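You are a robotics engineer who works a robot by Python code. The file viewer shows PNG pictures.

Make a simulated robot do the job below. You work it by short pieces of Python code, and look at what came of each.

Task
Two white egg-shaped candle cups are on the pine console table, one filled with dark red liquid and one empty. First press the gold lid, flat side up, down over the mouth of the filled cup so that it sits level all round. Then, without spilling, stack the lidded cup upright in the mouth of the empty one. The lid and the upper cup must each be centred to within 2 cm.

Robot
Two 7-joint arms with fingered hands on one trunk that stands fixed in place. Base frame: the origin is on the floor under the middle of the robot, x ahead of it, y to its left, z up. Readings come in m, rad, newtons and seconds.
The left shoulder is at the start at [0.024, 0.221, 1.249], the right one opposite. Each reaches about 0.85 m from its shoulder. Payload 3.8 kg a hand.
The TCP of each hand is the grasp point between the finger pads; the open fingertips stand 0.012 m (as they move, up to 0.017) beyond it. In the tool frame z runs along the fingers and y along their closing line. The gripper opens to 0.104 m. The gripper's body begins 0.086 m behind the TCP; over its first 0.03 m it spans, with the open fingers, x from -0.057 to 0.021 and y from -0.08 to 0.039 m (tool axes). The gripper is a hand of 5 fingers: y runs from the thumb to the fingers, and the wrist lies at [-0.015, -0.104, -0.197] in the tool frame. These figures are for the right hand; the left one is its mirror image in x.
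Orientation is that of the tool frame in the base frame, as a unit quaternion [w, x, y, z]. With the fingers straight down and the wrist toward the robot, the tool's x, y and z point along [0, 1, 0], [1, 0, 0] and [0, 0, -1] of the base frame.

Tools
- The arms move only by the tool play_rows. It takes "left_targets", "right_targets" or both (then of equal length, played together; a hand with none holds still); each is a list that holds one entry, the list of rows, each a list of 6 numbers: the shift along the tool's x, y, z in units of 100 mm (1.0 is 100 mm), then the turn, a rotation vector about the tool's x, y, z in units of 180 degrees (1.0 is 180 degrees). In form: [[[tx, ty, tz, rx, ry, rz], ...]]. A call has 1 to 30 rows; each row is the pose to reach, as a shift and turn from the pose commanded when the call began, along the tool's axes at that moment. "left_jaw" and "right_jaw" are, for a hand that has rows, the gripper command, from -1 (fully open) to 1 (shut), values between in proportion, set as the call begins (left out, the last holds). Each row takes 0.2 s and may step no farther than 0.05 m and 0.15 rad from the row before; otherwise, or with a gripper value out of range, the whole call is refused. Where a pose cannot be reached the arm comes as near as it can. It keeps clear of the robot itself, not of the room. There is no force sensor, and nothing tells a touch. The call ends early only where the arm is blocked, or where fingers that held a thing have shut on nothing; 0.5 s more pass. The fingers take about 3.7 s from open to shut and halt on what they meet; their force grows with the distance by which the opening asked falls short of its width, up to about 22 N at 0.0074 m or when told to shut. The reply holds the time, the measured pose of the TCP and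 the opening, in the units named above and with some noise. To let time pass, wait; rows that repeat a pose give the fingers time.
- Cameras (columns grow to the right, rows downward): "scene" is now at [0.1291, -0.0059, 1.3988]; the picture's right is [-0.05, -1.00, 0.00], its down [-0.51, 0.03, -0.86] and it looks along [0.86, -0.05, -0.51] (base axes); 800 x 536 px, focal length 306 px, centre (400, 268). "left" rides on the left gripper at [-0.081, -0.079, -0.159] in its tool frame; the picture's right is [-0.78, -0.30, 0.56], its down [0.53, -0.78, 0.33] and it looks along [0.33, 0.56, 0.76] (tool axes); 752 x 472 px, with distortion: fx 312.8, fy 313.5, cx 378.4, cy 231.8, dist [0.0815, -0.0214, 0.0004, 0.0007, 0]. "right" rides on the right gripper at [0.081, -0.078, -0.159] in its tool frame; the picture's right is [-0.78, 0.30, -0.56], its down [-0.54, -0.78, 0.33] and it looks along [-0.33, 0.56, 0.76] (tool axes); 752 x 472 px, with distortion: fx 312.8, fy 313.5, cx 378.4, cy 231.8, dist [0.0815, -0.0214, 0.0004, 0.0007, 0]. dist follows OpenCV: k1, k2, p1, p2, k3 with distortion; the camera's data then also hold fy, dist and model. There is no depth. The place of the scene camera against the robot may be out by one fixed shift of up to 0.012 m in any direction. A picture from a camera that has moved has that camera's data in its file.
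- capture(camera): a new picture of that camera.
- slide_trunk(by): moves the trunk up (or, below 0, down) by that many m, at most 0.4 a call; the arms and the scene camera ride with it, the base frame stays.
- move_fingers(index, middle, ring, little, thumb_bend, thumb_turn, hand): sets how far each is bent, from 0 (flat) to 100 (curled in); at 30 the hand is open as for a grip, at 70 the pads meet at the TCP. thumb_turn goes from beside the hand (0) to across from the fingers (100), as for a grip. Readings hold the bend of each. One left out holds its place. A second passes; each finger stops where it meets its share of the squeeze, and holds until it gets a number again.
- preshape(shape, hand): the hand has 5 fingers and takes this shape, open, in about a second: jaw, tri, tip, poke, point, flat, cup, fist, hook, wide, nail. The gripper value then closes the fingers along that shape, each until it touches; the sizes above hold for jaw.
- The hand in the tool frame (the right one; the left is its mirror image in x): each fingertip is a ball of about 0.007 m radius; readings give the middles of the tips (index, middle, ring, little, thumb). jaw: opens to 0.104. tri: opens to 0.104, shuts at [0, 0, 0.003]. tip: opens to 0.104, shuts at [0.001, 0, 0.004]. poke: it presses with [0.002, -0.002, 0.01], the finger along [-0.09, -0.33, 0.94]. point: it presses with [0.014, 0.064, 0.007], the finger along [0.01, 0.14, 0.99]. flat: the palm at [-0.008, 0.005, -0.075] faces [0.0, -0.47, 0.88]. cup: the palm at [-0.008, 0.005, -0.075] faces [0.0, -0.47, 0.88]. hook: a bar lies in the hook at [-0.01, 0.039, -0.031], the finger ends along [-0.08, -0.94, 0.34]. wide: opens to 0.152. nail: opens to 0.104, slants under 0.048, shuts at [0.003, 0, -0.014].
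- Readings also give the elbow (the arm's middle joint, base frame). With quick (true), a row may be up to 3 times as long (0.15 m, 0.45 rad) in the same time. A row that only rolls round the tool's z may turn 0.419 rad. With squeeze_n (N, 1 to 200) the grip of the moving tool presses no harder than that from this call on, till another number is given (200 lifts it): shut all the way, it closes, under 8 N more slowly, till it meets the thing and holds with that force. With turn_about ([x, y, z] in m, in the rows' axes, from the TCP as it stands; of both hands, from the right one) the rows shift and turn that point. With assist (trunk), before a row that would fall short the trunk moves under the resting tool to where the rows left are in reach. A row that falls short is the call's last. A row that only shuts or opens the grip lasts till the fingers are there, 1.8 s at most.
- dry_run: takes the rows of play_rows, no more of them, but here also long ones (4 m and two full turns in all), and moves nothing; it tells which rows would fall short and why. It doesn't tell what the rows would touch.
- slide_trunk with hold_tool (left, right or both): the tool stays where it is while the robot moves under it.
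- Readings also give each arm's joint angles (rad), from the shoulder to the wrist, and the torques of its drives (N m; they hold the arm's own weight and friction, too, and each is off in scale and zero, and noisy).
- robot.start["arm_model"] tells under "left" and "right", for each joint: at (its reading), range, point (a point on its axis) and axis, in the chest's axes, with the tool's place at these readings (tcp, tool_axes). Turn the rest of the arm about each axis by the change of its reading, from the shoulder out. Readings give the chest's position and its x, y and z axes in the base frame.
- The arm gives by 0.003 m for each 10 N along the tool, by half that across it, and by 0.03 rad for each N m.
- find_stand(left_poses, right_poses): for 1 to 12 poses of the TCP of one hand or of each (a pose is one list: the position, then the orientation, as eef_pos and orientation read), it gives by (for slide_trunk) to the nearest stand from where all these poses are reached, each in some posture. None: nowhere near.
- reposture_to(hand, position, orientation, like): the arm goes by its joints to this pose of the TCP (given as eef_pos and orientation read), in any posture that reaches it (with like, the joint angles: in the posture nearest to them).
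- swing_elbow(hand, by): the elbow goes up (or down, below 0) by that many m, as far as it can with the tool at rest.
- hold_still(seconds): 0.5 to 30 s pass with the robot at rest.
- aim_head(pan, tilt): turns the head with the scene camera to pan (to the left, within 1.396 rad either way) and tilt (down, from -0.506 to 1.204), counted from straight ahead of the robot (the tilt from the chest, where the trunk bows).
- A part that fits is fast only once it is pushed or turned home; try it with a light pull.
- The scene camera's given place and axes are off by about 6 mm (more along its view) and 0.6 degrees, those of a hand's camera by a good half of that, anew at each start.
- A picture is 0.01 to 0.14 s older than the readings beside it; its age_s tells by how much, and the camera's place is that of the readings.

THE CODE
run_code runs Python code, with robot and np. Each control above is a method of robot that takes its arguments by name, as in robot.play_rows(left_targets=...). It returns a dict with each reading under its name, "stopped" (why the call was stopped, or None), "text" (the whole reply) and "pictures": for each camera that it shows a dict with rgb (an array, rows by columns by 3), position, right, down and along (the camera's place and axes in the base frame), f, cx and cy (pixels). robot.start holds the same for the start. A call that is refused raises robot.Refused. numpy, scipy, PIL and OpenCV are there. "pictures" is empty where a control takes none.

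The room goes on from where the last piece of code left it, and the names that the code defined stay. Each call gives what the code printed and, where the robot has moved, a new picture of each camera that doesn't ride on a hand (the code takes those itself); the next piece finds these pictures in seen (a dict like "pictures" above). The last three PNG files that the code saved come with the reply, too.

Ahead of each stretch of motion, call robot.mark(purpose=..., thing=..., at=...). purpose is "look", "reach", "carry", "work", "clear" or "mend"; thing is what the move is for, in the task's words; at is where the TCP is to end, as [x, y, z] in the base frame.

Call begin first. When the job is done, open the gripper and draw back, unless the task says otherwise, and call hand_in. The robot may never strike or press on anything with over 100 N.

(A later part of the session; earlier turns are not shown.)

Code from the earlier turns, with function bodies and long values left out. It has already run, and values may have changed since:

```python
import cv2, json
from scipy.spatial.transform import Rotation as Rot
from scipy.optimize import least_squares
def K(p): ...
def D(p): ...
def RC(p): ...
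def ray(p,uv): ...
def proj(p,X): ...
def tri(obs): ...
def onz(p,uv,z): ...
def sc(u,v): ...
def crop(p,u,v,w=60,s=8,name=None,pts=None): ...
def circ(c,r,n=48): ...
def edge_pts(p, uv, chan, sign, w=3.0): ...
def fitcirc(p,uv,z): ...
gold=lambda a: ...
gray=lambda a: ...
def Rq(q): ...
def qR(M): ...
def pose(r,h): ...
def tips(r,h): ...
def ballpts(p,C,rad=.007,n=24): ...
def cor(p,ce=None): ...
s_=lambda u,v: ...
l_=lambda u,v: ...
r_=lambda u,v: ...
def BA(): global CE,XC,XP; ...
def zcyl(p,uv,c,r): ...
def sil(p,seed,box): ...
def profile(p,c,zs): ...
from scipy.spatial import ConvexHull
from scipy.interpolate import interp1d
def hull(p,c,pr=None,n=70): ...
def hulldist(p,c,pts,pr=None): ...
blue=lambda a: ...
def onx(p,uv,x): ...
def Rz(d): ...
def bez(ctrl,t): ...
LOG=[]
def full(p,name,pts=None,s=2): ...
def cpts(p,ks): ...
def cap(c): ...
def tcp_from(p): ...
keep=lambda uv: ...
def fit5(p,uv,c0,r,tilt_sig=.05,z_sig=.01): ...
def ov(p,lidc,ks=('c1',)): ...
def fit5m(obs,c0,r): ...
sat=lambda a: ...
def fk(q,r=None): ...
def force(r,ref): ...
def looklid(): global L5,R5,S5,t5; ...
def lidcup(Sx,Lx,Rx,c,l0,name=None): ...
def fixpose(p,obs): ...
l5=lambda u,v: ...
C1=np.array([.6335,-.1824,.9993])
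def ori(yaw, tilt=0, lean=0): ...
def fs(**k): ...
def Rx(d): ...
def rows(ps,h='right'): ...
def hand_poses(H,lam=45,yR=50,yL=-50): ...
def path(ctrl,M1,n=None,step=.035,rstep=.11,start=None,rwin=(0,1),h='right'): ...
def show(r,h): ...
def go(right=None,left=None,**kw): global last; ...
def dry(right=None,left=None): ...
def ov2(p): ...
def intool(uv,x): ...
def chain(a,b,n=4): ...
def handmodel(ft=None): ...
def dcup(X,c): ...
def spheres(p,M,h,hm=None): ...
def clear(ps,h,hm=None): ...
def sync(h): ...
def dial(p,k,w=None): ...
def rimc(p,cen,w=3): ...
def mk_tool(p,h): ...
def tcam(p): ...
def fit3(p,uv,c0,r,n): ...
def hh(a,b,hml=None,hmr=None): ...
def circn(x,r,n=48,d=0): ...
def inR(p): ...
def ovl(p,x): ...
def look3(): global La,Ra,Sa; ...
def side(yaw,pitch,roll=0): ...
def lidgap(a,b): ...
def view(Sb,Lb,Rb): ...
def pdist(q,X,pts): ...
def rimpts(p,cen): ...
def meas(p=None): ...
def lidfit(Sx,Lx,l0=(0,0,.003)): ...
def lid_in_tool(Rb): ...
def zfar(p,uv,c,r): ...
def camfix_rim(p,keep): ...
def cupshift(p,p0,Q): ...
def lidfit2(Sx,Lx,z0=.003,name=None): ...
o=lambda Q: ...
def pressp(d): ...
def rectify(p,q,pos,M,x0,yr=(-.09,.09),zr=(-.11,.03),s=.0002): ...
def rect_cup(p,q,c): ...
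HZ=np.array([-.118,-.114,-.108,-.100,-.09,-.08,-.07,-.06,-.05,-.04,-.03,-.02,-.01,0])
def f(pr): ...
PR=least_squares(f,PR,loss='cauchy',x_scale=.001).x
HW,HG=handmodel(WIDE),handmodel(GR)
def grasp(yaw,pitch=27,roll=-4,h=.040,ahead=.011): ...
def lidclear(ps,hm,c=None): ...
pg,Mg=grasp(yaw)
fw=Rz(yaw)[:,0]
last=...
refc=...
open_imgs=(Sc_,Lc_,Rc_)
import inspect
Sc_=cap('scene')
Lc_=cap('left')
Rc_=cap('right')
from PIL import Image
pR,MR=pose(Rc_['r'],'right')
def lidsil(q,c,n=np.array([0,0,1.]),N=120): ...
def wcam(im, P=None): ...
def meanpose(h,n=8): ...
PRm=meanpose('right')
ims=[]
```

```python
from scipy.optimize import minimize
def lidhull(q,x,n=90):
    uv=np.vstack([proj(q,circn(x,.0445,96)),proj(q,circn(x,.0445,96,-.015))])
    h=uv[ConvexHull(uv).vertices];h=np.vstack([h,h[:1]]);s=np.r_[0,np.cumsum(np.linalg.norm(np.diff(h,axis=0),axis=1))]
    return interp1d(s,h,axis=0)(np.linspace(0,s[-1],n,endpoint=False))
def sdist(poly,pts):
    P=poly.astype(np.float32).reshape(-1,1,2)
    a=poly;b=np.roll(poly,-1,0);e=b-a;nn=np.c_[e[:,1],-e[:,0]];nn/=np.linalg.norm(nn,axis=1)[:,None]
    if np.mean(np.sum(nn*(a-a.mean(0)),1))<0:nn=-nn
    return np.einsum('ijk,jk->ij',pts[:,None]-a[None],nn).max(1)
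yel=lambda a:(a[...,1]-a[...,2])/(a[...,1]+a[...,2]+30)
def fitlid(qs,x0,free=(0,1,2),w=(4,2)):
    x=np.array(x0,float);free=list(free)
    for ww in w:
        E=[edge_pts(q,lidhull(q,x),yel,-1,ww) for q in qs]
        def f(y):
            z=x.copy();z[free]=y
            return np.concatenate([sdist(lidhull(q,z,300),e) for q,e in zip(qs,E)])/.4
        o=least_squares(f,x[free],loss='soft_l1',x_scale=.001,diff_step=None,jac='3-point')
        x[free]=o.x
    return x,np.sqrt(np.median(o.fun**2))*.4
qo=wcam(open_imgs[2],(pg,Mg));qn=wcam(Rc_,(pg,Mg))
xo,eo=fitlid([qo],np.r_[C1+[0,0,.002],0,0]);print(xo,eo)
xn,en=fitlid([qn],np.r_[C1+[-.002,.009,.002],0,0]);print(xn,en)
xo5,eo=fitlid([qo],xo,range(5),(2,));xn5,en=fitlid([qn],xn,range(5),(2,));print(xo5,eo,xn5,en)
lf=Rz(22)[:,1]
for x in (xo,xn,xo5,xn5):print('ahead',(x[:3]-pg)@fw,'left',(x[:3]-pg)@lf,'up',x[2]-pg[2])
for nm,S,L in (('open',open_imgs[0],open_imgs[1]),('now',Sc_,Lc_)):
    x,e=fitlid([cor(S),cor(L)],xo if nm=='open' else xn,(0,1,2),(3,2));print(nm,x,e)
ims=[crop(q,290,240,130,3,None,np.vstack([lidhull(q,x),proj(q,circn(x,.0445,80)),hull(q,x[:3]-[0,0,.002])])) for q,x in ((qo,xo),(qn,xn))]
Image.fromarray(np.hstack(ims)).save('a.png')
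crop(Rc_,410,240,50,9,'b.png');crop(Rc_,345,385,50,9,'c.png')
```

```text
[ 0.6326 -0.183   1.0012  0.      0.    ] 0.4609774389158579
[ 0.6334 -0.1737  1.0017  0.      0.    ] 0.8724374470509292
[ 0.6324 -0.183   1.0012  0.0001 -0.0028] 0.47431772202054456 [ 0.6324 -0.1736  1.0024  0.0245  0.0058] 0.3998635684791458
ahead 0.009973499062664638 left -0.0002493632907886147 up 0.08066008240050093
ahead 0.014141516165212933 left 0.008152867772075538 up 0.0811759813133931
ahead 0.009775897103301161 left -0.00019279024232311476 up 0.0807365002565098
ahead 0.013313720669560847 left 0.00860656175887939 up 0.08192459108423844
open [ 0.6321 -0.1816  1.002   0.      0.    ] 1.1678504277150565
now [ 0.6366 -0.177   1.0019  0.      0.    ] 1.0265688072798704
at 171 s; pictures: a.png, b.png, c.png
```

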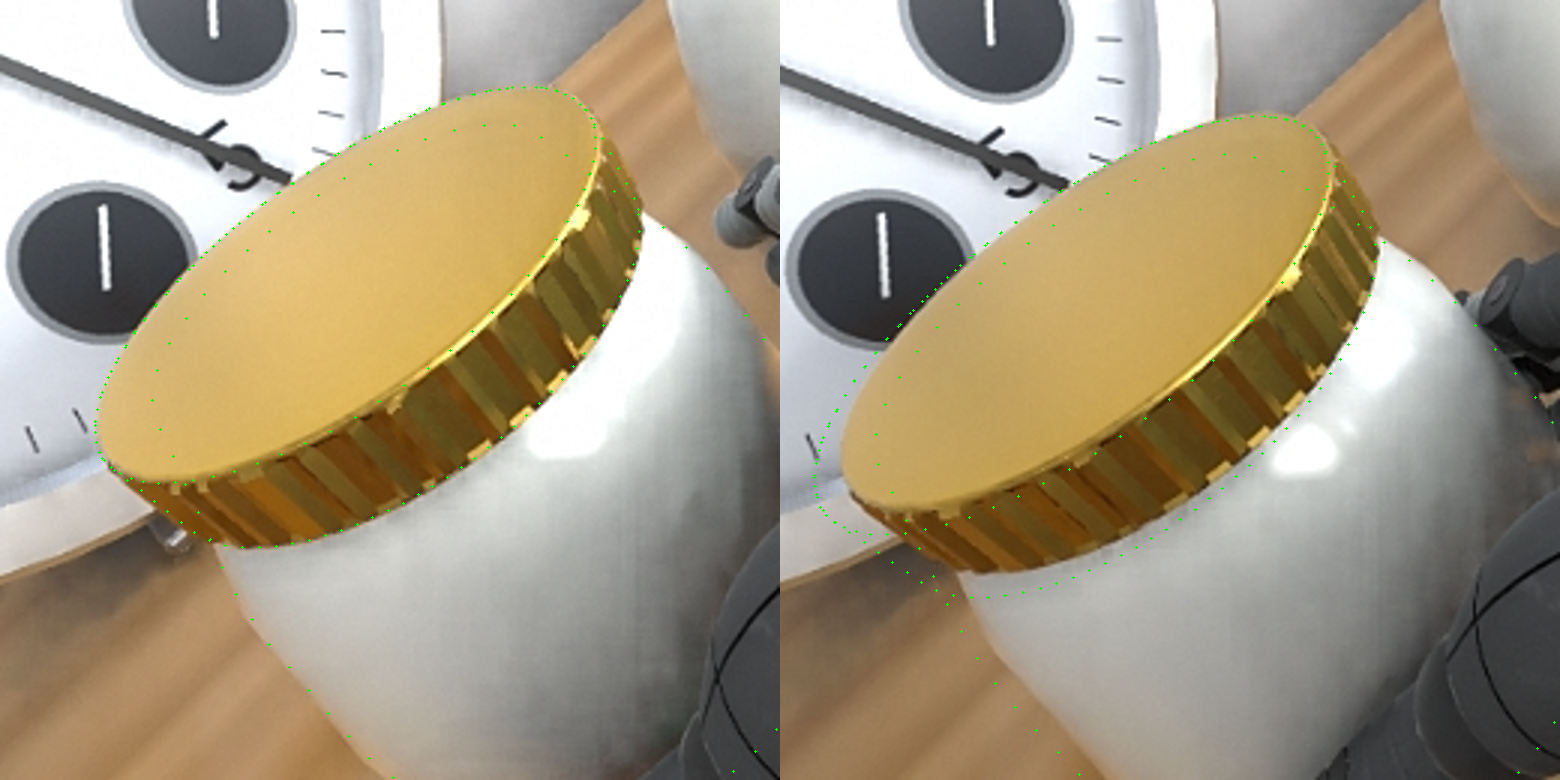

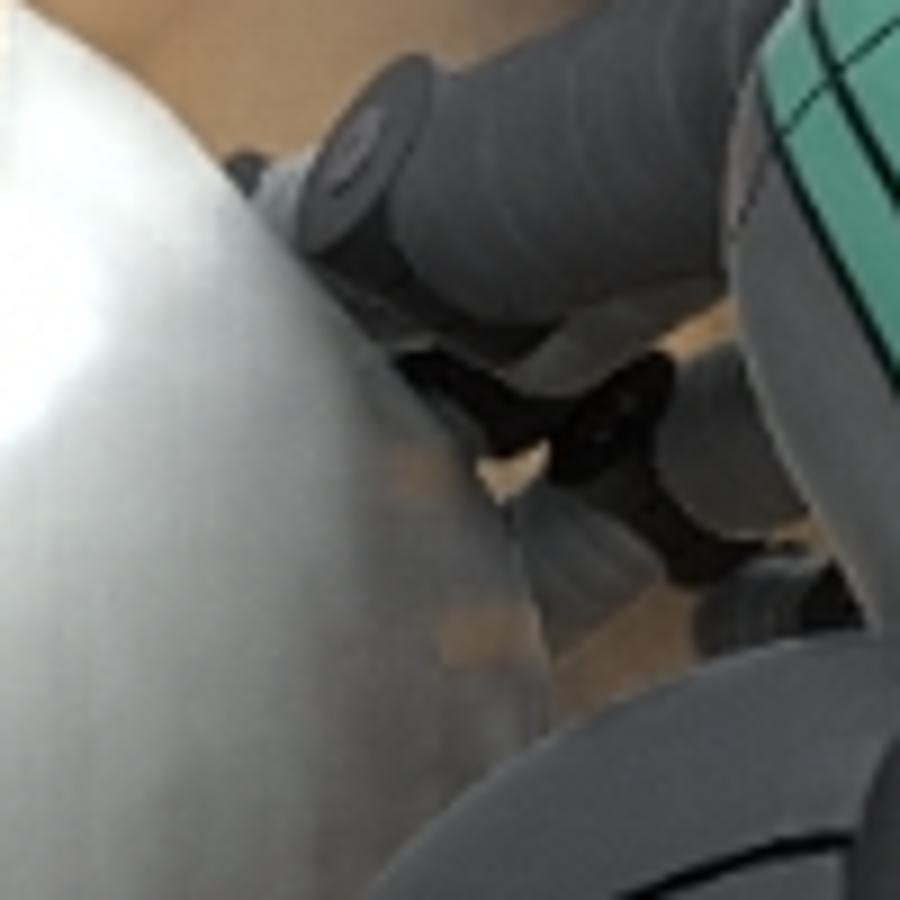

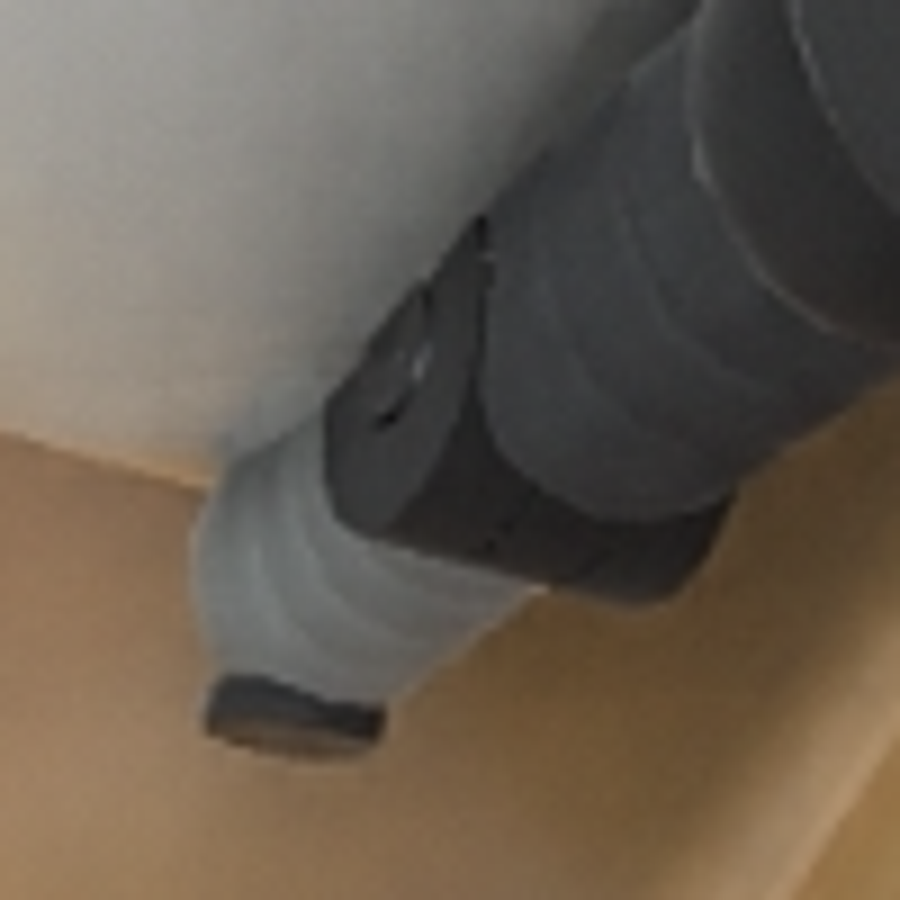

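```python
xn,en=fitlid([qn],np.r_[.639,-.176,1.0013,0,0],w=(6,4,2));print(xn,en)
xn5,en=fitlid([qn],xn,range(5),(2,));print(xn5,en)
for x in (xo,xn,xn5):print('ahead',(x[:3]-pg)@fw,'left',(x[:3]-pg)@lf,'up',x[2]-pg[2])
T=pg+np.array(Rc_['r']['right_fingertips'])@Mg.T
cn=xn[:3]-[0,0,.002];cn[2]=C1[2]
print('gap',(dcup(T,cn)-.007)*1000)
d=T-cn;print('ahead',d@fw*1000,'left',d@lf*1000,'ang',np.degrees(np.arctan2(-(d@fw),abs(d@lf))))
ims=[crop(q,290,280,150,3,None,np.vstack([lidhull(q,x),proj(q,circn(x,.0445,80)),hull(q,x[:3]-[0,0,.002]),proj(q,T)])) for q,x in ((qo,xo),(qn,xn))]
Image.fromarray(np.hstack(ims)).save('a.png')
print(Rc_['r']['text'])
print(np.c_[HZ+.118,PR])
```

```text
[ 0.6383 -0.177   0.9996  0.      0.    ] 0.2745036557843997
[ 0.6381 -0.1771  0.9996  0.     -0.0026] 0.25025968717900376
ahead 0.009973499062664638 left -0.0002493632907886147 up 0.08066008240050093
ahead 0.01748996422155787 left 0.0032081814091336237 up 0.07908332073867341
ahead 0.017283435731610387 left 0.0032290029057100663 up 0.07914450482845758
gap [-4.3153 -7.9768  0.3029 14.0993 -2.0227]
ahead [ -9.6565 -17.8845 -28.1161 -46.5019 -18.9889] left [-57.115  -48.7452 -48.8616 -50.743   54.9938] ang [ 9.5963 20.1479 29.9171 42.5027 19.0494]
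time: 171.5
left_eef_pos: [0.5739, 0.019, 1.1282]
left_orientation: [-0.054, -0.104, -0.453, 0.884]
left_opening: 0.0985
left_shape: jaw
left_bend: [30.0, 30.0, 30.0, 30.0, 34.0, 97.0]
left_fingertips: [[-0.0056, 0.0593, 0.0026], [0.0115, 0.0591, 0.0044], [0.0285, 0.0604, 0.0008], [0.0434, 0.0576, -0.0195], [-0.0004, -0.0602, 0.0013]]
left_joint angles: [1.562, 0.602, -0.536, 1.63, 2.203, -1.11, 2.232]
left_joint torques: [19.85, 2.37, 6.61, 5.28, 1.02, 0.58, 0.14]
left_elbow: [0.3594, 0.3737, 0.8767]
right_eef_pos: [0.6221, -0.187, 0.9218]
right_orientation: [-0.081, 0.83, 0.191, 0.518]
right_opening: 0.0921
right_shape: wide
right_bend: [33.0, 41.0, 42.0, 43.0, 7.0, 99.0]
right_fingertips: [[0.0066, 0.0545, 0.0035], [-0.0107, 0.0449, 0.0034], [-0.0281, 0.0438, 0.0008], [-0.0422, 0.0447, -0.0127], [-0.0008, -0.0584, 0.0008]]
right_joint angles: [1.491, 0.97, -0.944, 2.337, 0.26, -1.686, 2.475]
right_joint torques: [10.41, 1.24, 5.37, 1.29, -0.63, 0.97, -0.11]
right_elbow: [0.2907, -0.4453, 0.8843]
right joints allow a turn about the tool's z of: [0.873, -1.92]
trunk travel left (down, up): [-0.063, 0.394]
chest position: [0.0828, 0.0007, 0.969]
chest axes: [[0.9205, 0.0001, -0.3907], [0.0, 1.0, 0.0001], [0.3907, -0.0001, 0.9205]]
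head pan, tilt: [-0.298, -0.241]
[[0.     0.029 ]
 [0.004  0.0335]
 [0.01   0.0402]
 [0.018  0.0492]
 [0.028  0.0518]
 [0.038  0.0538]
 [0.048  0.0555]
 [0.058  0.0541]
 [0.068  0.0525]
 [0.078  0.051 ]
 [0.088  0.0484]
 [0.098  0.0444]
 [0.108  0.0404]
 [0.118  0.0365]]
at 171 s; pictures: a.png
```

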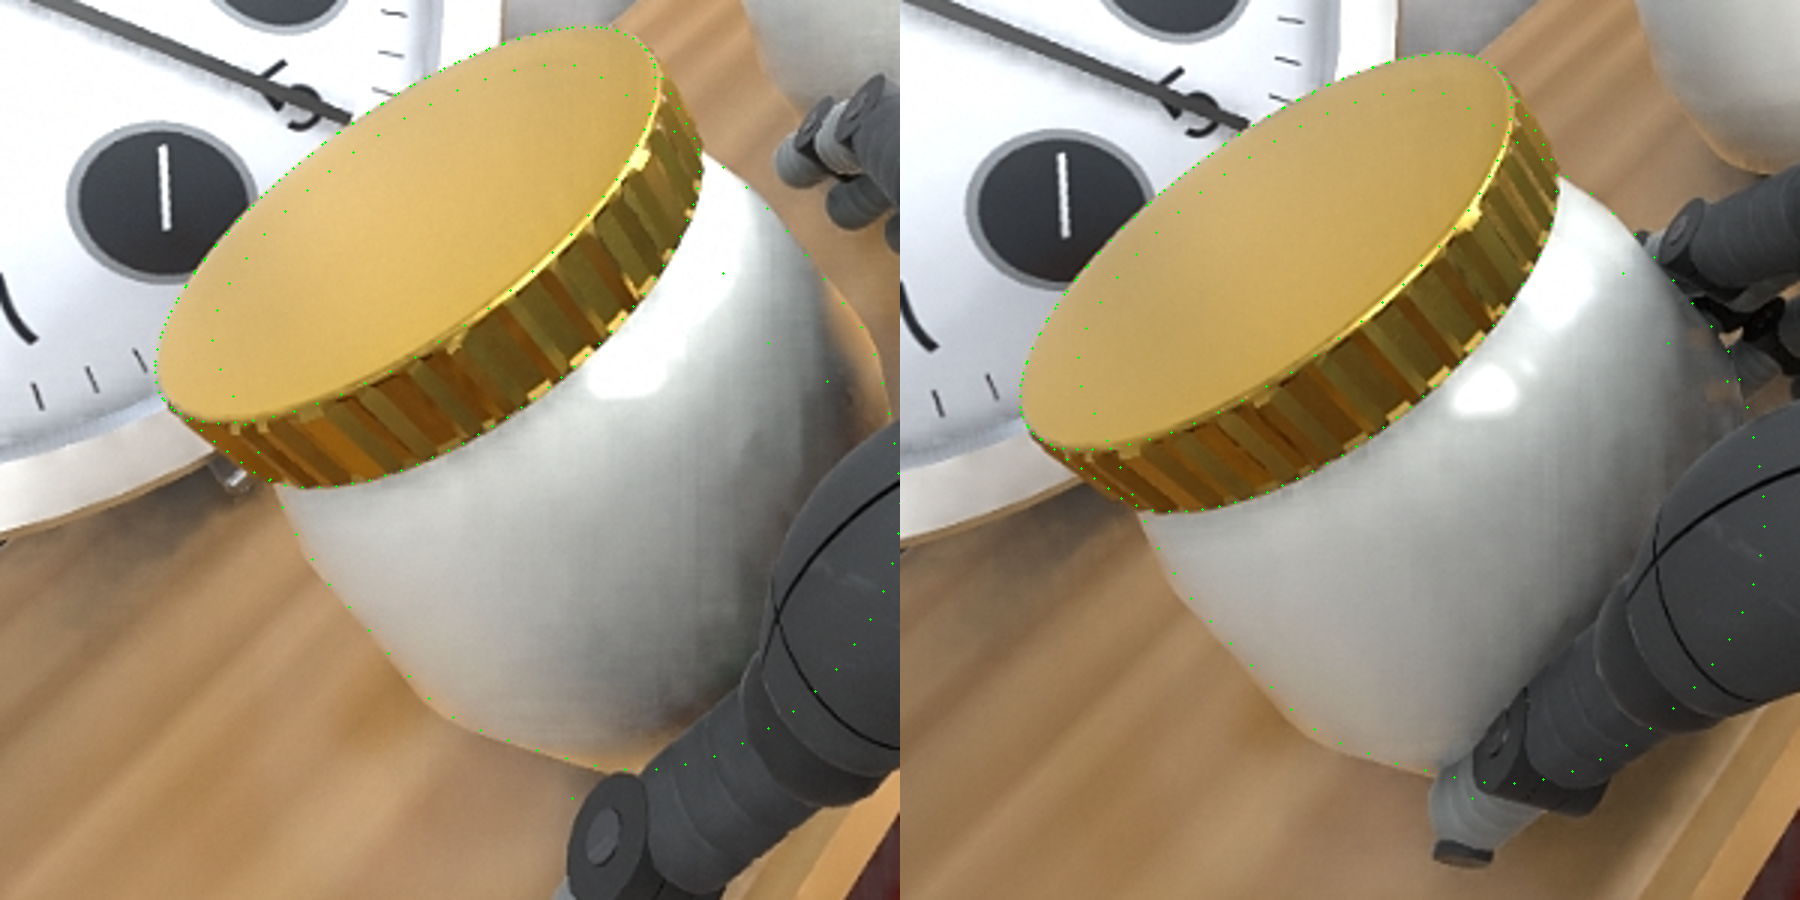

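```python
prev=None
for a,r in LOG:
    for h in ('right','left'):
        if h in a:
            k=(h,tuple(r[h+'_bend']))
            if k!=prev:
                t=np.array(r[h+'_fingertips'])
                print(r['time'],h,r[h+'_shape'],r[h+'_opening'],r[h+'_bend'],np.round(t[:,1]*1000,1),np.round(t[4,2]*1000,1))
            prev=k
print(last['text'][:400])
print(force(Rc_['r'],refc))
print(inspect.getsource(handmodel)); print(np.round(HG,3) if not callable(HG) else '')
crop(Lc_,330,110,90,5,'b.png');crop(Sc_,435,380,70,7,'c.png')
```

```text
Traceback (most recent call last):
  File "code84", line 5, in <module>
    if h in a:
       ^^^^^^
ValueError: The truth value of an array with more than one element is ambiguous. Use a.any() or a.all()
at 171 s; pictures: none, as the robot has not moved
```

```python
prev={}
for e in LOG:
    r=e[-1]
    if not isinstance(r,dict):continue
    for h in ('right','left'):
        k=tuple(r[h+'_bend'])
        if k!=prev.get(h):
            t=np.array(r[h+'_fingertips'])
            print(r['time'],h,r[h+'_shape'],r[h+'_opening'],r[h+'_bend'],np.round(t[:,1]*1000,1),np.round(t[4,2]*1000,1))
        prev[h]=k
print(last['text'][:400])
print(force(Rc_['r'],refc))
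_=crop(Lc_,330,110,90,5,'b.png');_=crop(Sc_,435,380,70,7,'c.png')
```

```text
4.2 right jaw 0.1035 [30.0, 30.0, 30.0, 30.0, 30.0, 97.0] [ 57.9  59.2  58.8  57.3 -59.5] 1.7
4.2 left jaw 0.1035 [30.0, 30.0, 30.0, 30.0, 30.0, 97.0] [ 58.1  58.9  60.3  56.3 -59.1] 1.4
7.2 right jaw 0.0846 [38.0, 37.0, 40.0, 41.0, 37.0, 98.0] [ 48.4  50.5  46.5  46.1 -48.1] 2.8
10.4 right jaw 0.0839 [38.0, 37.0, 40.0, 42.0, 39.0, 98.0] [ 47.8  50.5  46.2  46.1 -48.1] 2.8
12.1 right jaw 0.0851 [38.0, 37.0, 40.0, 42.0, 37.0, 99.0] [ 48.6  50.5  46.5  46.1 -47.5] 2.6
13.1 right jaw 0.0848 [38.0, 37.0, 40.0, 42.0, 39.0, 98.0] [ 48.6  50.5  46.2  46.1 -49. ] 3.1
14.3 right jaw 0.0839 [38.0, 37.0, 40.0, 42.0, 39.0, 99.0] [ 48.6  49.8  45.7  46.1 -47.8] 2.1
15.9 right jaw 0.0829 [38.0, 37.0, 40.0, 42.0, 41.0, 99.0] [ 48.6  50.7  45.7  46.1 -48. ] 2.5
19.1 right jaw 0.0828 [38.0, 37.0, 40.0, 42.0, 40.0, 99.0] [ 48.6  50.4  46.6  46.1 -48.2] 3.0
20.4 right jaw 0.0815 [39.0, 38.0, 40.0, 42.0, 40.0, 98.0] [ 46.3  48.3  46.6  46.1 -46.4] 2.8
21.4 right jaw 0.0815 [39.0, 38.0, 39.0, 42.0, 39.0, 98.0] [ 46.3  48.3  46.6  46.1 -46.4] 2.8
24.4 right jaw 0.0959 [31.0, 31.0, 31.0, 35.0, 35.0, 98.0] [ 56.2  57.1  58.1  53.3 -58.3] 2.3
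25.7 right jaw 0.0914 [34.0, 35.0, 39.0, 39.0, 36.0, 98.0] [ 52.7  52.7  47.9  48.1 -45.7] 4.1
27.1 right jaw 0.0653 [44.0, 44.0, 43.0, 45.0, 46.0, 99.0] [ 41.   40.8  42.4  39.4 -40.7] 3.0
31.2 right jaw 0.0976 [31.0, 30.0, 30.0, 33.0, 33.0, 97.0] [ 57.8  58.9  60.3  53.6 -58.1] 2.3
59.8 left jaw 0.1041 [30.0, 30.0, 29.0, 30.0, 30.0, 97.0] [ 58.1  58.8  61.   56.3 -59.1] 1.4
63.9 left jaw 0.1041 [30.0, 30.0, 30.0, 30.0, 30.0, 97.0] [ 58.1  58.4  59.8  56.3 -59.1] 1.4
70.2 left jaw 0.0879 [37.0, 36.0, 40.0, 40.0, 37.0, 98.0] [ 49.1  52.2  46.6  47.7 -48.5] 4.1
75.4 left jaw 0.0872 [38.0, 36.0, 40.0, 40.0, 37.0, 99.0] [ 49.1  50.7  46.6  47.7 -48.3] 3.9
92.3 left jaw 0.0868 [38.0, 36.0, 40.0, 40.0, 37.0, 98.0] [ 48.4  51.3  45.9  47.7 -48.8] 4.2
97.7 right jaw 0.0816 [38.0, 37.0, 40.0, 42.0, 41.0, 98.0] [ 48.5  50.   46.8  45.9 -48.2] 2.8
97.7 left jaw 0.0876 [38.0, 36.0, 40.0, 40.0, 37.0, 99.0] [ 48.4  50.3  46.4  47.7 -48.8] 4.2
100.9 right jaw 0.0807 [38.0, 37.0, 40.0, 42.0, 42.0, 99.0] [ 48.4  51.3  46.6  44.8 -47.7] 3.0
100.9 left jaw 0.0974 [33.0, 30.0, 30.0, 30.0, 34.0, 97.0] [ 54.1  59.1  60.4  57.6 -60.2] 1.3
105.5 right jaw 0.0799 [38.0, 37.0, 40.0, 42.0, 43.0, 99.0] [ 47.8  50.3  46.6  44.8 -47.8] 3.0
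105.5 left jaw 0.0985 [30.0, 30.0, 30.0, 30.0, 34.0, 97.0] [ 59.3  59.1  60.4  57.6 -60.2] 1.3
108.3 right jaw 0.0792 [38.0, 36.0, 40.0, 42.0, 44.0, 99.0] [ 48.9  51.   46.6  44.8 -46.7] 2.6
109.4 right jaw 0.0793 [38.0, 36.0, 39.0, 42.0, 44.0, 99.0] [ 48.9  51.   46.6  44.8 -46.7] 2.6
111.2 right jaw 0.0789 [39.0, 37.0, 40.0, 42.0, 43.0, 99.0] [ 48.7  51.   46.6  44.8 -47.9] 2.5
114.1 right jaw 0.0972 [31.0, 30.0, 30.0, 33.0, 34.0, 97.0] [ 56.7  58.8  59.3  54.5 -59.9] 1.8
119.2 right jaw 0.0972 [31.0, 30.0, 30.0, 31.0, 34.0, 97.0] [ 56.7  58.8  59.3  55.6 -59.9] 1.8
127.6 right jaw 0.0031 [59.0, 71.0, 71.0, 58.0, 71.0, 100.0] [20.9  4.1  3.  25.4 -5.7] 2.9
129.9 right jaw 0.0 [71.0, 72.0, 71.0, 71.0, 72.0, 100.0] [4.5 0.9 3.  6.7 1.6] 0.0
131.6 right jaw 0.0 [72.0, 72.0, 71.0, 71.0, 73.0, 100.0] [0.4 0.4 3.  6.7 4.5] -0.8
134.6 right jaw 0.0 [73.0, 71.0, 71.0, 71.0, 76.0, 100.0] [-2.2  1.   3.   6.7 10.9] -6.2
141.1 right jaw 0.1016 [31.0, 30.0, 30.0, 33.0, 30.0, 97.0] [ 58.3  58.9  59.4  53.6 -59.4] 1.8
143.9 right jaw 0.0843 [39.0, 37.0, 40.0, 42.0, 37.0, 98.0] [ 47.5  49.4  47.2  44.5 -49. ] 2.7
145.0 right jaw 0.0842 [39.0, 37.0, 40.0, 42.0, 38.0, 99.0] [ 47.5  49.4  46.3  44.5 -50.2] 3.0
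148.8 right jaw 0.0829 [39.0, 38.0, 40.0, 42.0, 38.0, 99.0] [ 47.5  49.1  46.   44.5 -49.8] 3.2
150.4 right jaw 0.104 [30.0, 30.0, 30.0, 33.0, 30.0, 97.0] [ 58.6  58.3  59.   53.8 -58.8] 1.9
154.0 right jaw 0.0345 [56.0, 56.0, 56.0, 56.0, 58.0, 100.0] [ 24.7  25.2  25.9  27.8 -26.3] 3.4
156.1 right jaw 0.0369 [55.0, 56.0, 56.0, 56.0, 56.0, 100.0] [ 26.6  25.7  25.9  27.8 -24. ] 3.3
157.6 right jaw 0.0313 [62.0, 60.0, 56.0, 56.0, 61.0, 100.0] [ 18.8  20.7  25.9  27.8 -13. ] -0.2
159.4 right jaw 0.0355 [55.0, 56.0, 56.0, 56.0, 56.0, 100.0] [ 25.5  25.   25.9  27.3 -26.3] 3.1
165.0 right jaw 0.0947 [31.0, 30.0, 30.0, 31.0, 35.0, 97.0] [ 59.2  59.5  59.4  56.2 -59.1] 0.1
169.0 right wide 0.1517 [14.0, 16.0, 12.0, 0.0, 0.0, 100.0] [ 81.8  83.   84.5  76.4 -84. ] -14.3
171.5 right wide 0.0921 [33.0, 41.0, 42.0, 43.0, 7.0, 99.0] [ 54.5  44.9  43.8  44.7 -58.4] 0.8
time: 171.5
left_eef_pos: [0.5739, 0.019, 1.1282]
left_orientation: [-0.054, -0.104, -0.453, 0.884]
left_opening: 0.0985
left_shape: jaw
left_bend: [30.0, 30.0, 30.0, 30.0, 34.0, 97.0]
left_fingertips: [[-0.0056, 0.0593, 0.0026], [0.0115, 0.0591, 0.0044], [0.0285, 0.0604, 0.0008], [0.0434, 0.0576, -0.0195], [-0.0004, -0.0602, 0.0013]]
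left_joint angles: [1.562, 0.602, -0.536, 1.63, 2.203, -1.11, 2
[ 2.1085  2.3487 -2.0993]
at 171 s; pictures: b.png, c.png
```

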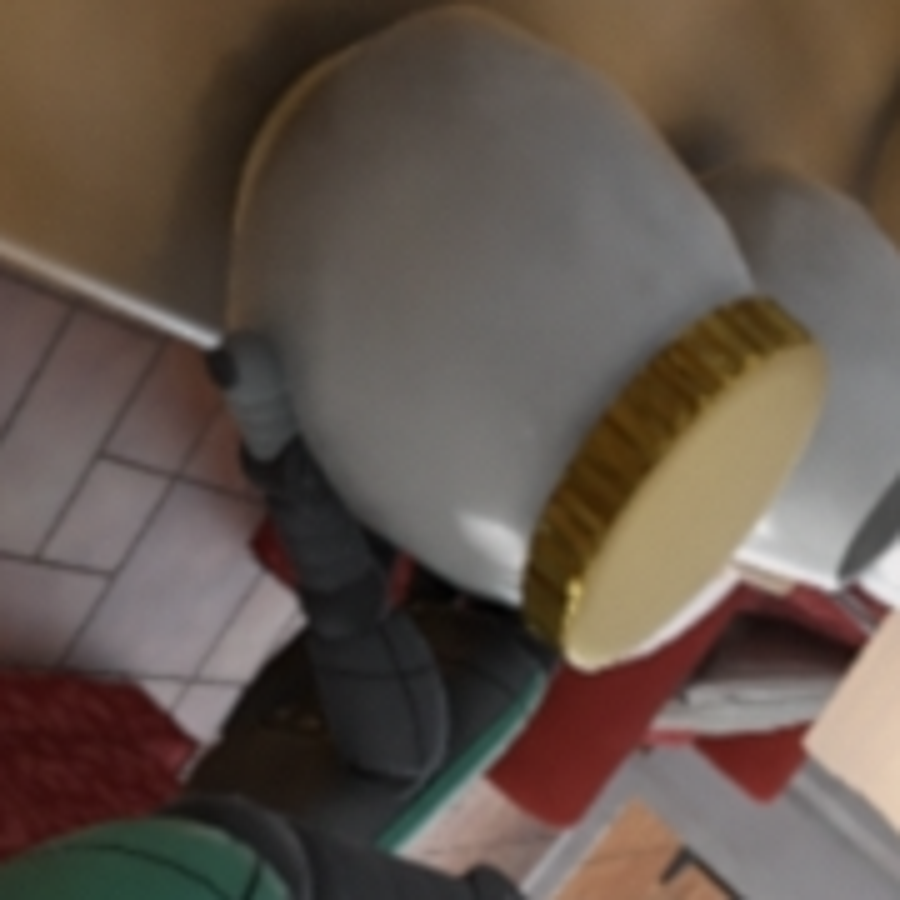

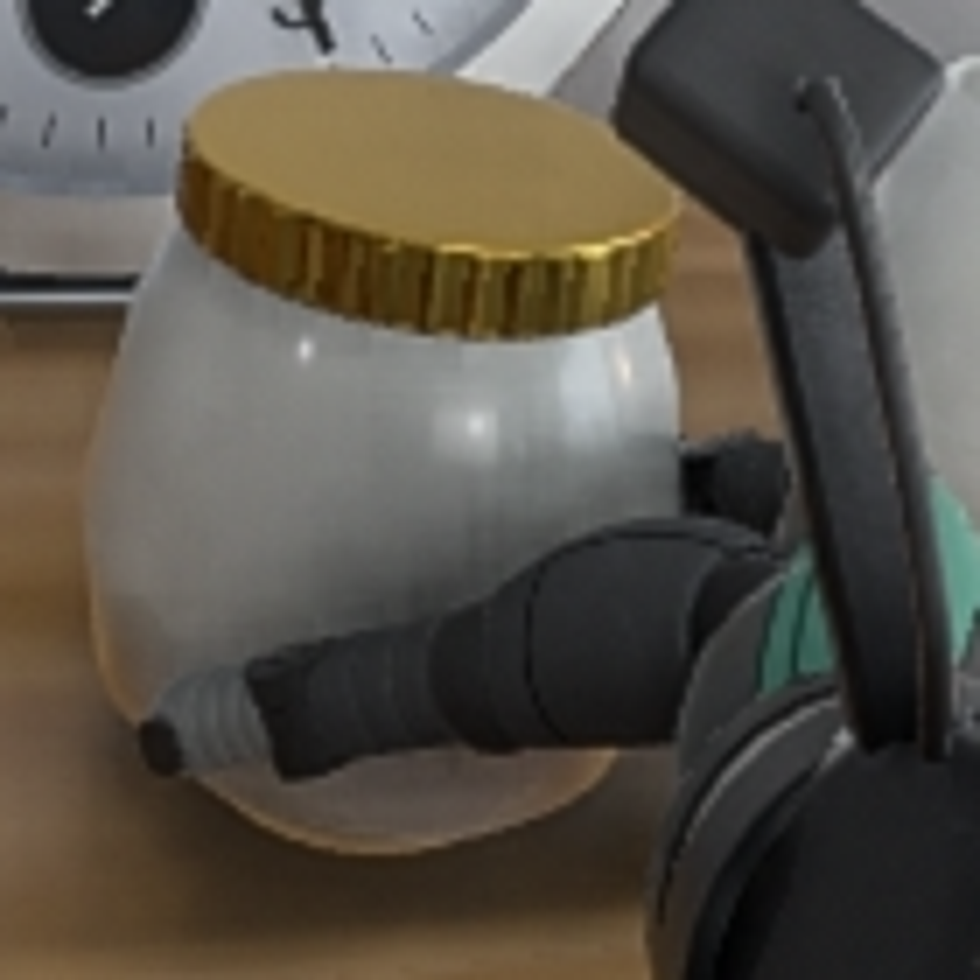

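```python
pL,ML=pose(Sc_['r'],'left');qS=cor(Sc_)
print('scene cam in left tool frame',ML.T@(qS['position']-pL))
print('scene cam in right tool frame',Mg.T@(qS['position']-pg),'left cam',Mg.T@(cor(Lc_)['position']-pg))
def cropr(p,u0,v0,u1,v1,s,name=None,pts=None,grid=10):
    a=np.array(Image.fromarray(p['rgb']).crop((u0,v0,u1,v1)).resize(((u1-u0)*s,(v1-v0)*s),Image.BICUBIC))
    a=(255*(a/255.)**.6).astype(np.uint8)
    if pts is not None:
        for q in pts:
            if abs(q).max()<3000:cv2.circle(a,(int((q[0]-u0)*s),int((q[1]-v0)*s)),2,(0,255,0),-1)
    if name:Image.fromarray(a).save(name)
    return a
_=cropr(Sc_,80,120,320,330,6,'a.png',proj(qS,tips(Sc_['r'],'left')))
_=cropr(Lc_,220,160,460,440,5,'b.png',proj(tcam(Lc_),np.array(Lc_['r']['left_fingertips'])))
_=cropr(open_imgs[2],290,140,560,460,4,'c.png',proj(tcam(Rc_),np.array(open_imgs[2]['r']['right_fingertips'])))
print(np.round(HW,3))
```

```text
scene cam in left tool frame [ 0.2703 -0.0303  0.0814]
scene cam in right tool frame [ 0.0982 -0.2624 -0.3171] left cam [ 0.2798 -0.3198  0.0722]
[[ 0.    -0.084 -0.013  0.008]
 [-0.    -0.077 -0.02   0.009]
 [-0.001 -0.071 -0.027  0.009]
 [-0.001 -0.064 -0.034  0.01 ]
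 [-0.001 -0.058 -0.041  0.01 ]
 [-0.002 -0.051 -0.048  0.011]
 [-0.002 -0.036 -0.068  0.016]
 [-0.004 -0.034 -0.078  0.016]
 [-0.005 -0.031 -0.088  0.017]
 [ 0.006  0.083 -0.013  0.007]
 [ 0.006  0.075 -0.022  0.008]
 [ 0.006  0.067 -0.03   0.008]
 [ 0.006  0.059 -0.039  0.009]
 [ 0.006  0.052 -0.047  0.009]
 [ 0.006  0.044 -0.056  0.01 ]
 [ 0.006  0.036 -0.064  0.01 ]
 [ 0.006  0.028 -0.073  0.011]
 [-0.011  0.083 -0.012  0.007]
 [-0.011  0.075 -0.021  0.008]
 [-0.011  0.067 -0.029  0.008]
 [-0.011  0.059 -0.038  0.009]
 [-0.011  0.052 -0.047  0.009]
 [-0.011  0.044 -0.056  0.01 ]
 [-0.011  0.036 -0.064  0.01 ]
 [-0.011  0.028 -0.073  0.011]
 [-0.028  0.083 -0.016  0.007]
 [-0.028  0.075 -0.024  0.008]
 [-0.028  0.067 -0.032  0.008]
 [-0.028  0.059 -0.04   0.009]
 [-0.028  0.052 -0.049  0.009]
 [-0.028  0.044 -0.057  0.01 ]
 [-0.028  0.036 -0.065  0.01 ]
 [-0.028  0.028 -0.073  0.011]
 [-0.043  0.075 -0.032  0.007]
 [-0.043  0.068 -0.038  0.008]
 [-0.043  0.06  -0.044  0.008]
 [-0.043  0.053 -0.05   0.009]
 [-0.043  0.046 -0.055  0.009]
 [-0.043  0.039 -0.061  0.01 ]
 [-0.043  0.031 -0.067  0.01 ]
 [-0.043  0.024 -0.073  0.011]
 [ 0.005  0.018 -0.087  0.016]
 [ 0.004  0.003 -0.095  0.016]
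 [ 0.003 -0.011 -0.104  0.016]
 [ 0.002 -0.026 -0.112  0.016]
 [ 0.001 -0.04  -0.12   0.016]
 [-0.018  0.018 -0.087  0.016]
 [-0.018  0.003 -0.095  0.016]
 [-0.018 -0.011 -0.104  0.016]
 [-0.018 -0.026 -0.112  0.016]
 [-0.017 -0.04  -0.12   0.016]
 [-0.041  0.018 -0.087  0.016]
 [-0.04   0.003 -0.095  0.016]
 [-0.038 -0.011 -0.104  0.016]
 [-0.037 -0.026 -0.112  0.016]
 [-0.036 -0.04  -0.12   0.016]
 [-0.015 -0.059 -0.132  0.037]
 [-0.015 -0.07  -0.16   0.042]
 [-0.015 -0.104 -0.197  0.05 ]
 [ 0.085 -0.086 -0.17   0.033]
 [ 0.02  -0.075 -0.16   0.012]
 [ 0.04  -0.079 -0.164  0.012]
 [ 0.06  -0.083 -0.168  0.012]]
at 171 s; pictures: a.png, b.png, c.png
```

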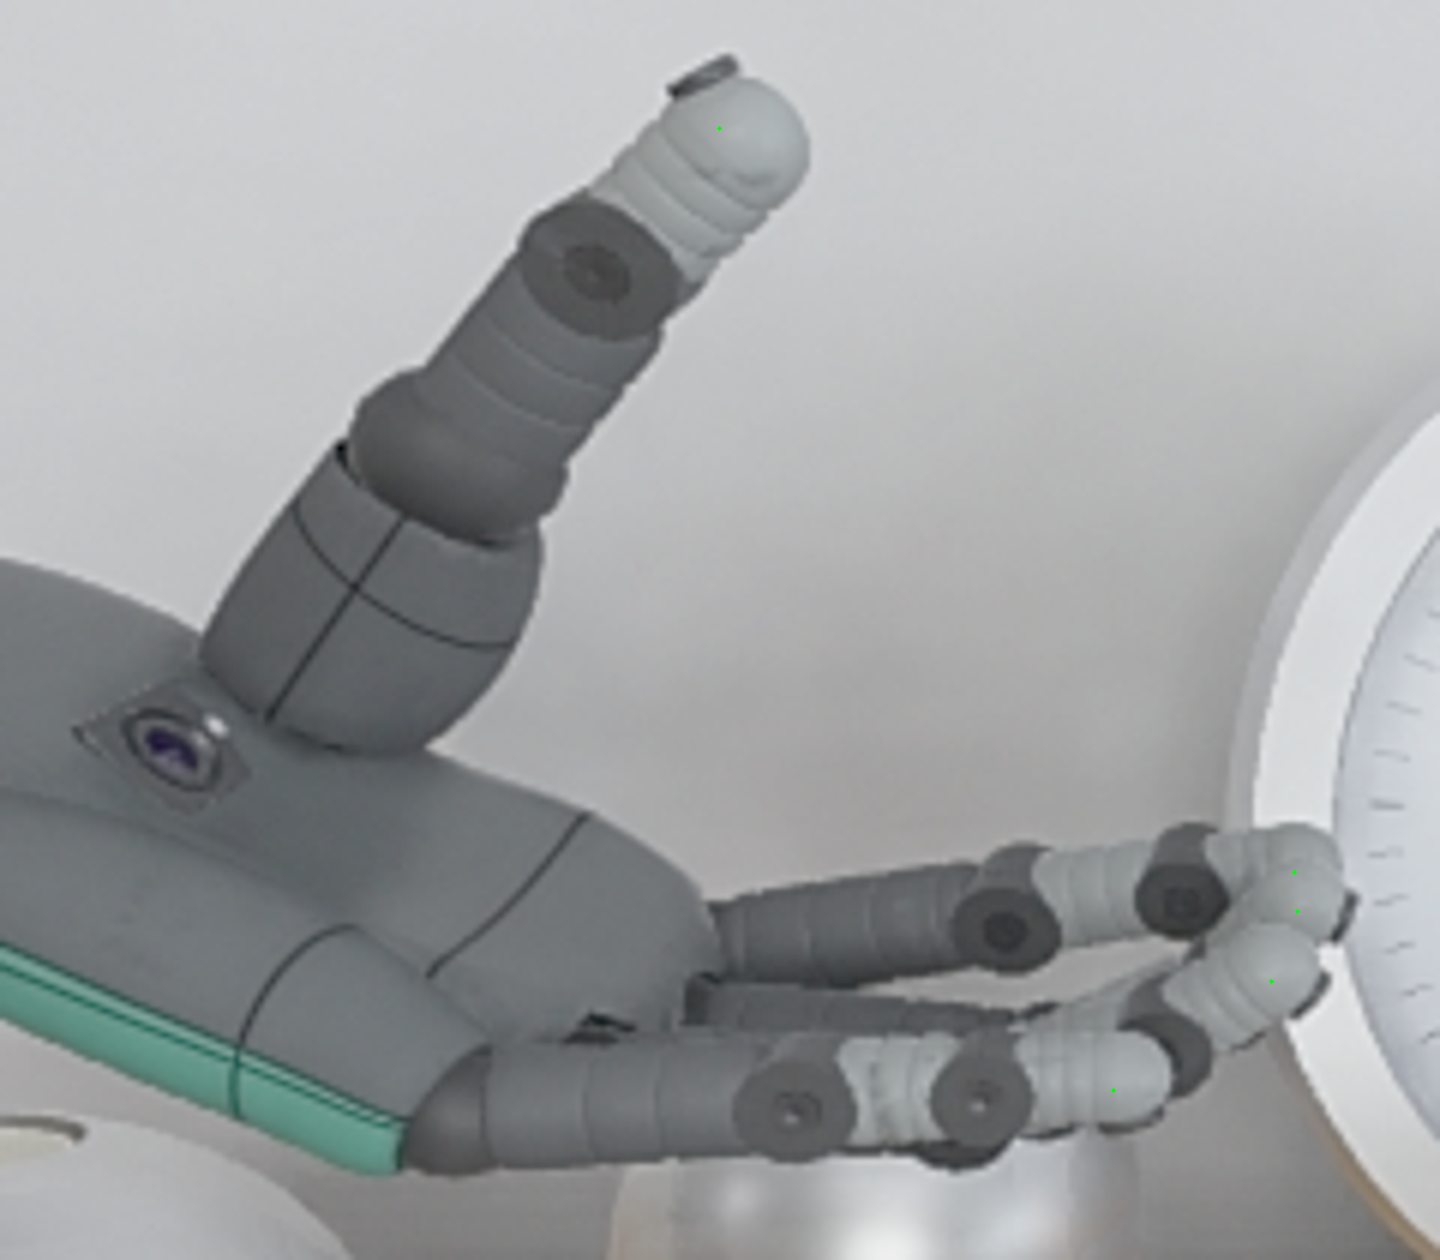

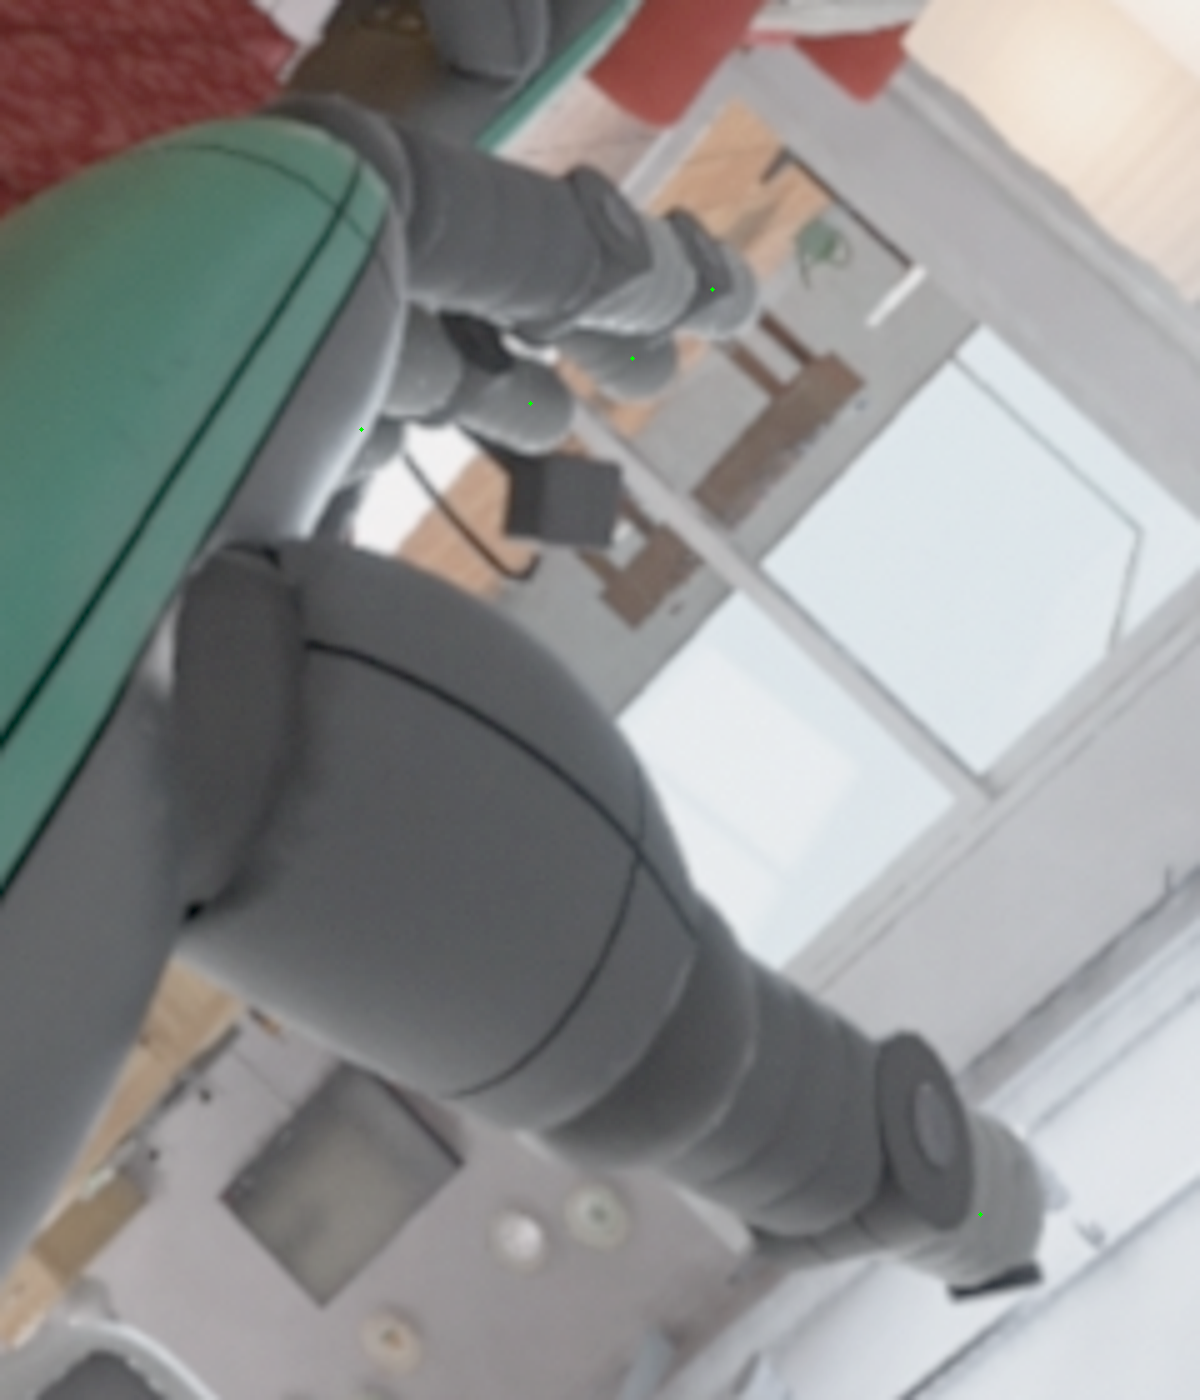

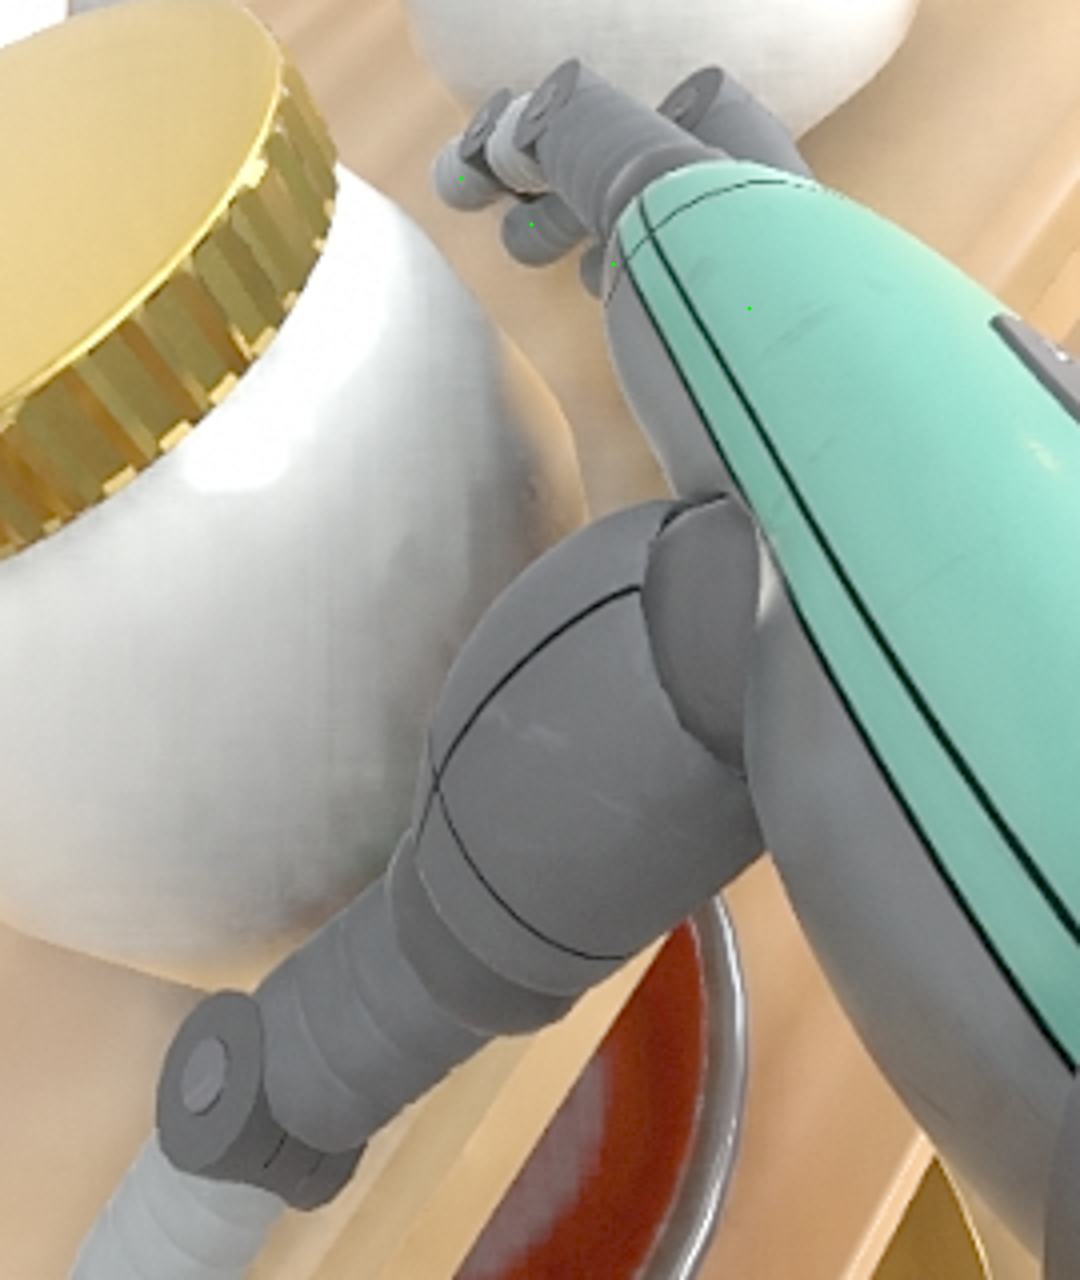

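```python
def toT(q,p0,M0):
    w=dict(q);w['position']=M0.T@(q['position']-p0);w['right'],w['down'],w['along']=RC(q)@M0;return w
def onx(q,uv,x):
    d=ray(q,[uv])[0];return q['position']+d*(x-q['position'][0])/d[0]
def tri(obs):
    A=np.zeros((3,3));b=np.zeros(3)
    for q,uv in obs:
        d=ray(q,[uv])[0];P=np.eye(3)-np.outer(d,d);A+=P;b+=P@q['position']
    X=np.linalg.solve(A,b);return X,[round(float(np.linalg.norm(proj(q,X)[0]-uv)),1) for q,uv in obs]
sL=toT(qS,pL,ML)
A_=lambda u,v:np.array([80+u/6,120+v/6])
for nm,uv,x in [('th tip ball',(742,146),0),('th pad',(806,175),0),('th pad2',(770,222),0),('th dist base',(712,272),0),('IP disc',(598,270),.009),('IP in',(698,295),0),('prox in',(660,345),0),('prox in2',(570,460),0),('MCP',(457,455),0),('MCP in',(562,495),0),('meta in',(542,560),0),('meta in2',(512,650),0),('meta base',(430,748),0),
  ('palm',(580,812),0),('palm2',(690,885),0),('idx base in',(720,902),-.006),('idx PIP in',(1020,845),-.006),('idx PIP',(1003,930),.001),('idx DIP',(1180,900),.001),('idx DIP in',(1190,825),-.006),('idx tip',(1295,868),-.006),
  ('ring tip',(1268,975),.028),('ring DIP',(1165,1055),.034),('ring PIP',(960,1125),.034),('lit MCP',(450,1115),.045),('lit PIP',(795,1110),.05),('lit DIP',(982,1098),.05),('lit tip',(1122,1080),.043)]:
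    print(nm,np.round(onx(sL,A_(*uv),x)*1000,1))
sR=toT(qS,pR,MR);lR=toT(cor(Lc_),pR,MR);rR=tcam(Rc_)
S7=lambda u,v:np.array([365+u/7,310+v/7]);L5=lambda u,v:np.array([240+u/5,20+v/5]);R9=lambda u,v:np.array([295+u/9,335+v/9])
print('nail',tri([(sR,S7(160,745)),(lR,L5(222,366)),(rR,R9(292,720))]))
print('IP',tri([(sR,S7(288,715)),(lR,L5(278,468)),(rR,R9(530,460))]))
print('IP disc',onx(rR,R9(412,375),.009), 'open',onx(rR,np.array([290+205/4,140+1075/4]),.009),'left jaw',onx(tcam(Lc_),np.array([220+933/5,160+1125/5]),-.009))
print('left IP disc')
```

```text
th tip ball [  0.  -57.5   2.3]
th pad [  0.  -51.6   6.6]
th pad2 [  0.  -49.   -0.5]
th dist base [  0.  -47.2 -10.1]
IP disc [  9.  -52.4 -17.8]
IP in [  0.  -45.8 -13.3]
prox in [  0.  -42.9 -21.1]
prox in2 [  0.  -36.4 -39.4]
MCP [  0.  -42.8 -50. ]
MCP in [  0.  -33.3 -43.1]
meta in [  0.  -27.9 -50.7]
meta in2 [  0.  -20.2 -61.7]
meta base [  0.  -14.5 -78.9]
palm [  0.    1.4 -70.1]
palm2 [  0.   16.8 -65.8]
idx base in [ -6.   22.  -67.5]
idx PIP in [ -6.   35.4 -28.1]
idx PIP [  1.   43.5 -35.3]
idx DIP [  1.   52.3 -11.8]
idx DIP in [-6. 45. -6.]
idx tip [-6.  58.8  3. ]
ring tip [28.  59.5  0.8]
ring DIP [ 34.   60.3 -15.1]
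ring PIP [ 34.   55.  -42.6]
lit MCP [ 45.   19.2 -82. ]
lit PIP [ 50.   37.4 -48.1]
lit DIP [ 50.   47.5 -29.8]
lit tip [ 43.   57.  -17.9]
nail (array([-0.0019, -0.0663,  0.0016]), [1.6, 1.0, 1.9])
IP (array([ 0.0005, -0.0542, -0.0196]), [1.5, 0.9, 2.8])
IP disc [ 0.009  -0.0527 -0.0227] open [ 0.009  -0.0648 -0.0327] left jaw [-0.009  -0.0544 -0.0186]
left IP disc
at 171 s; pictures: none, as the robot has not moved
```

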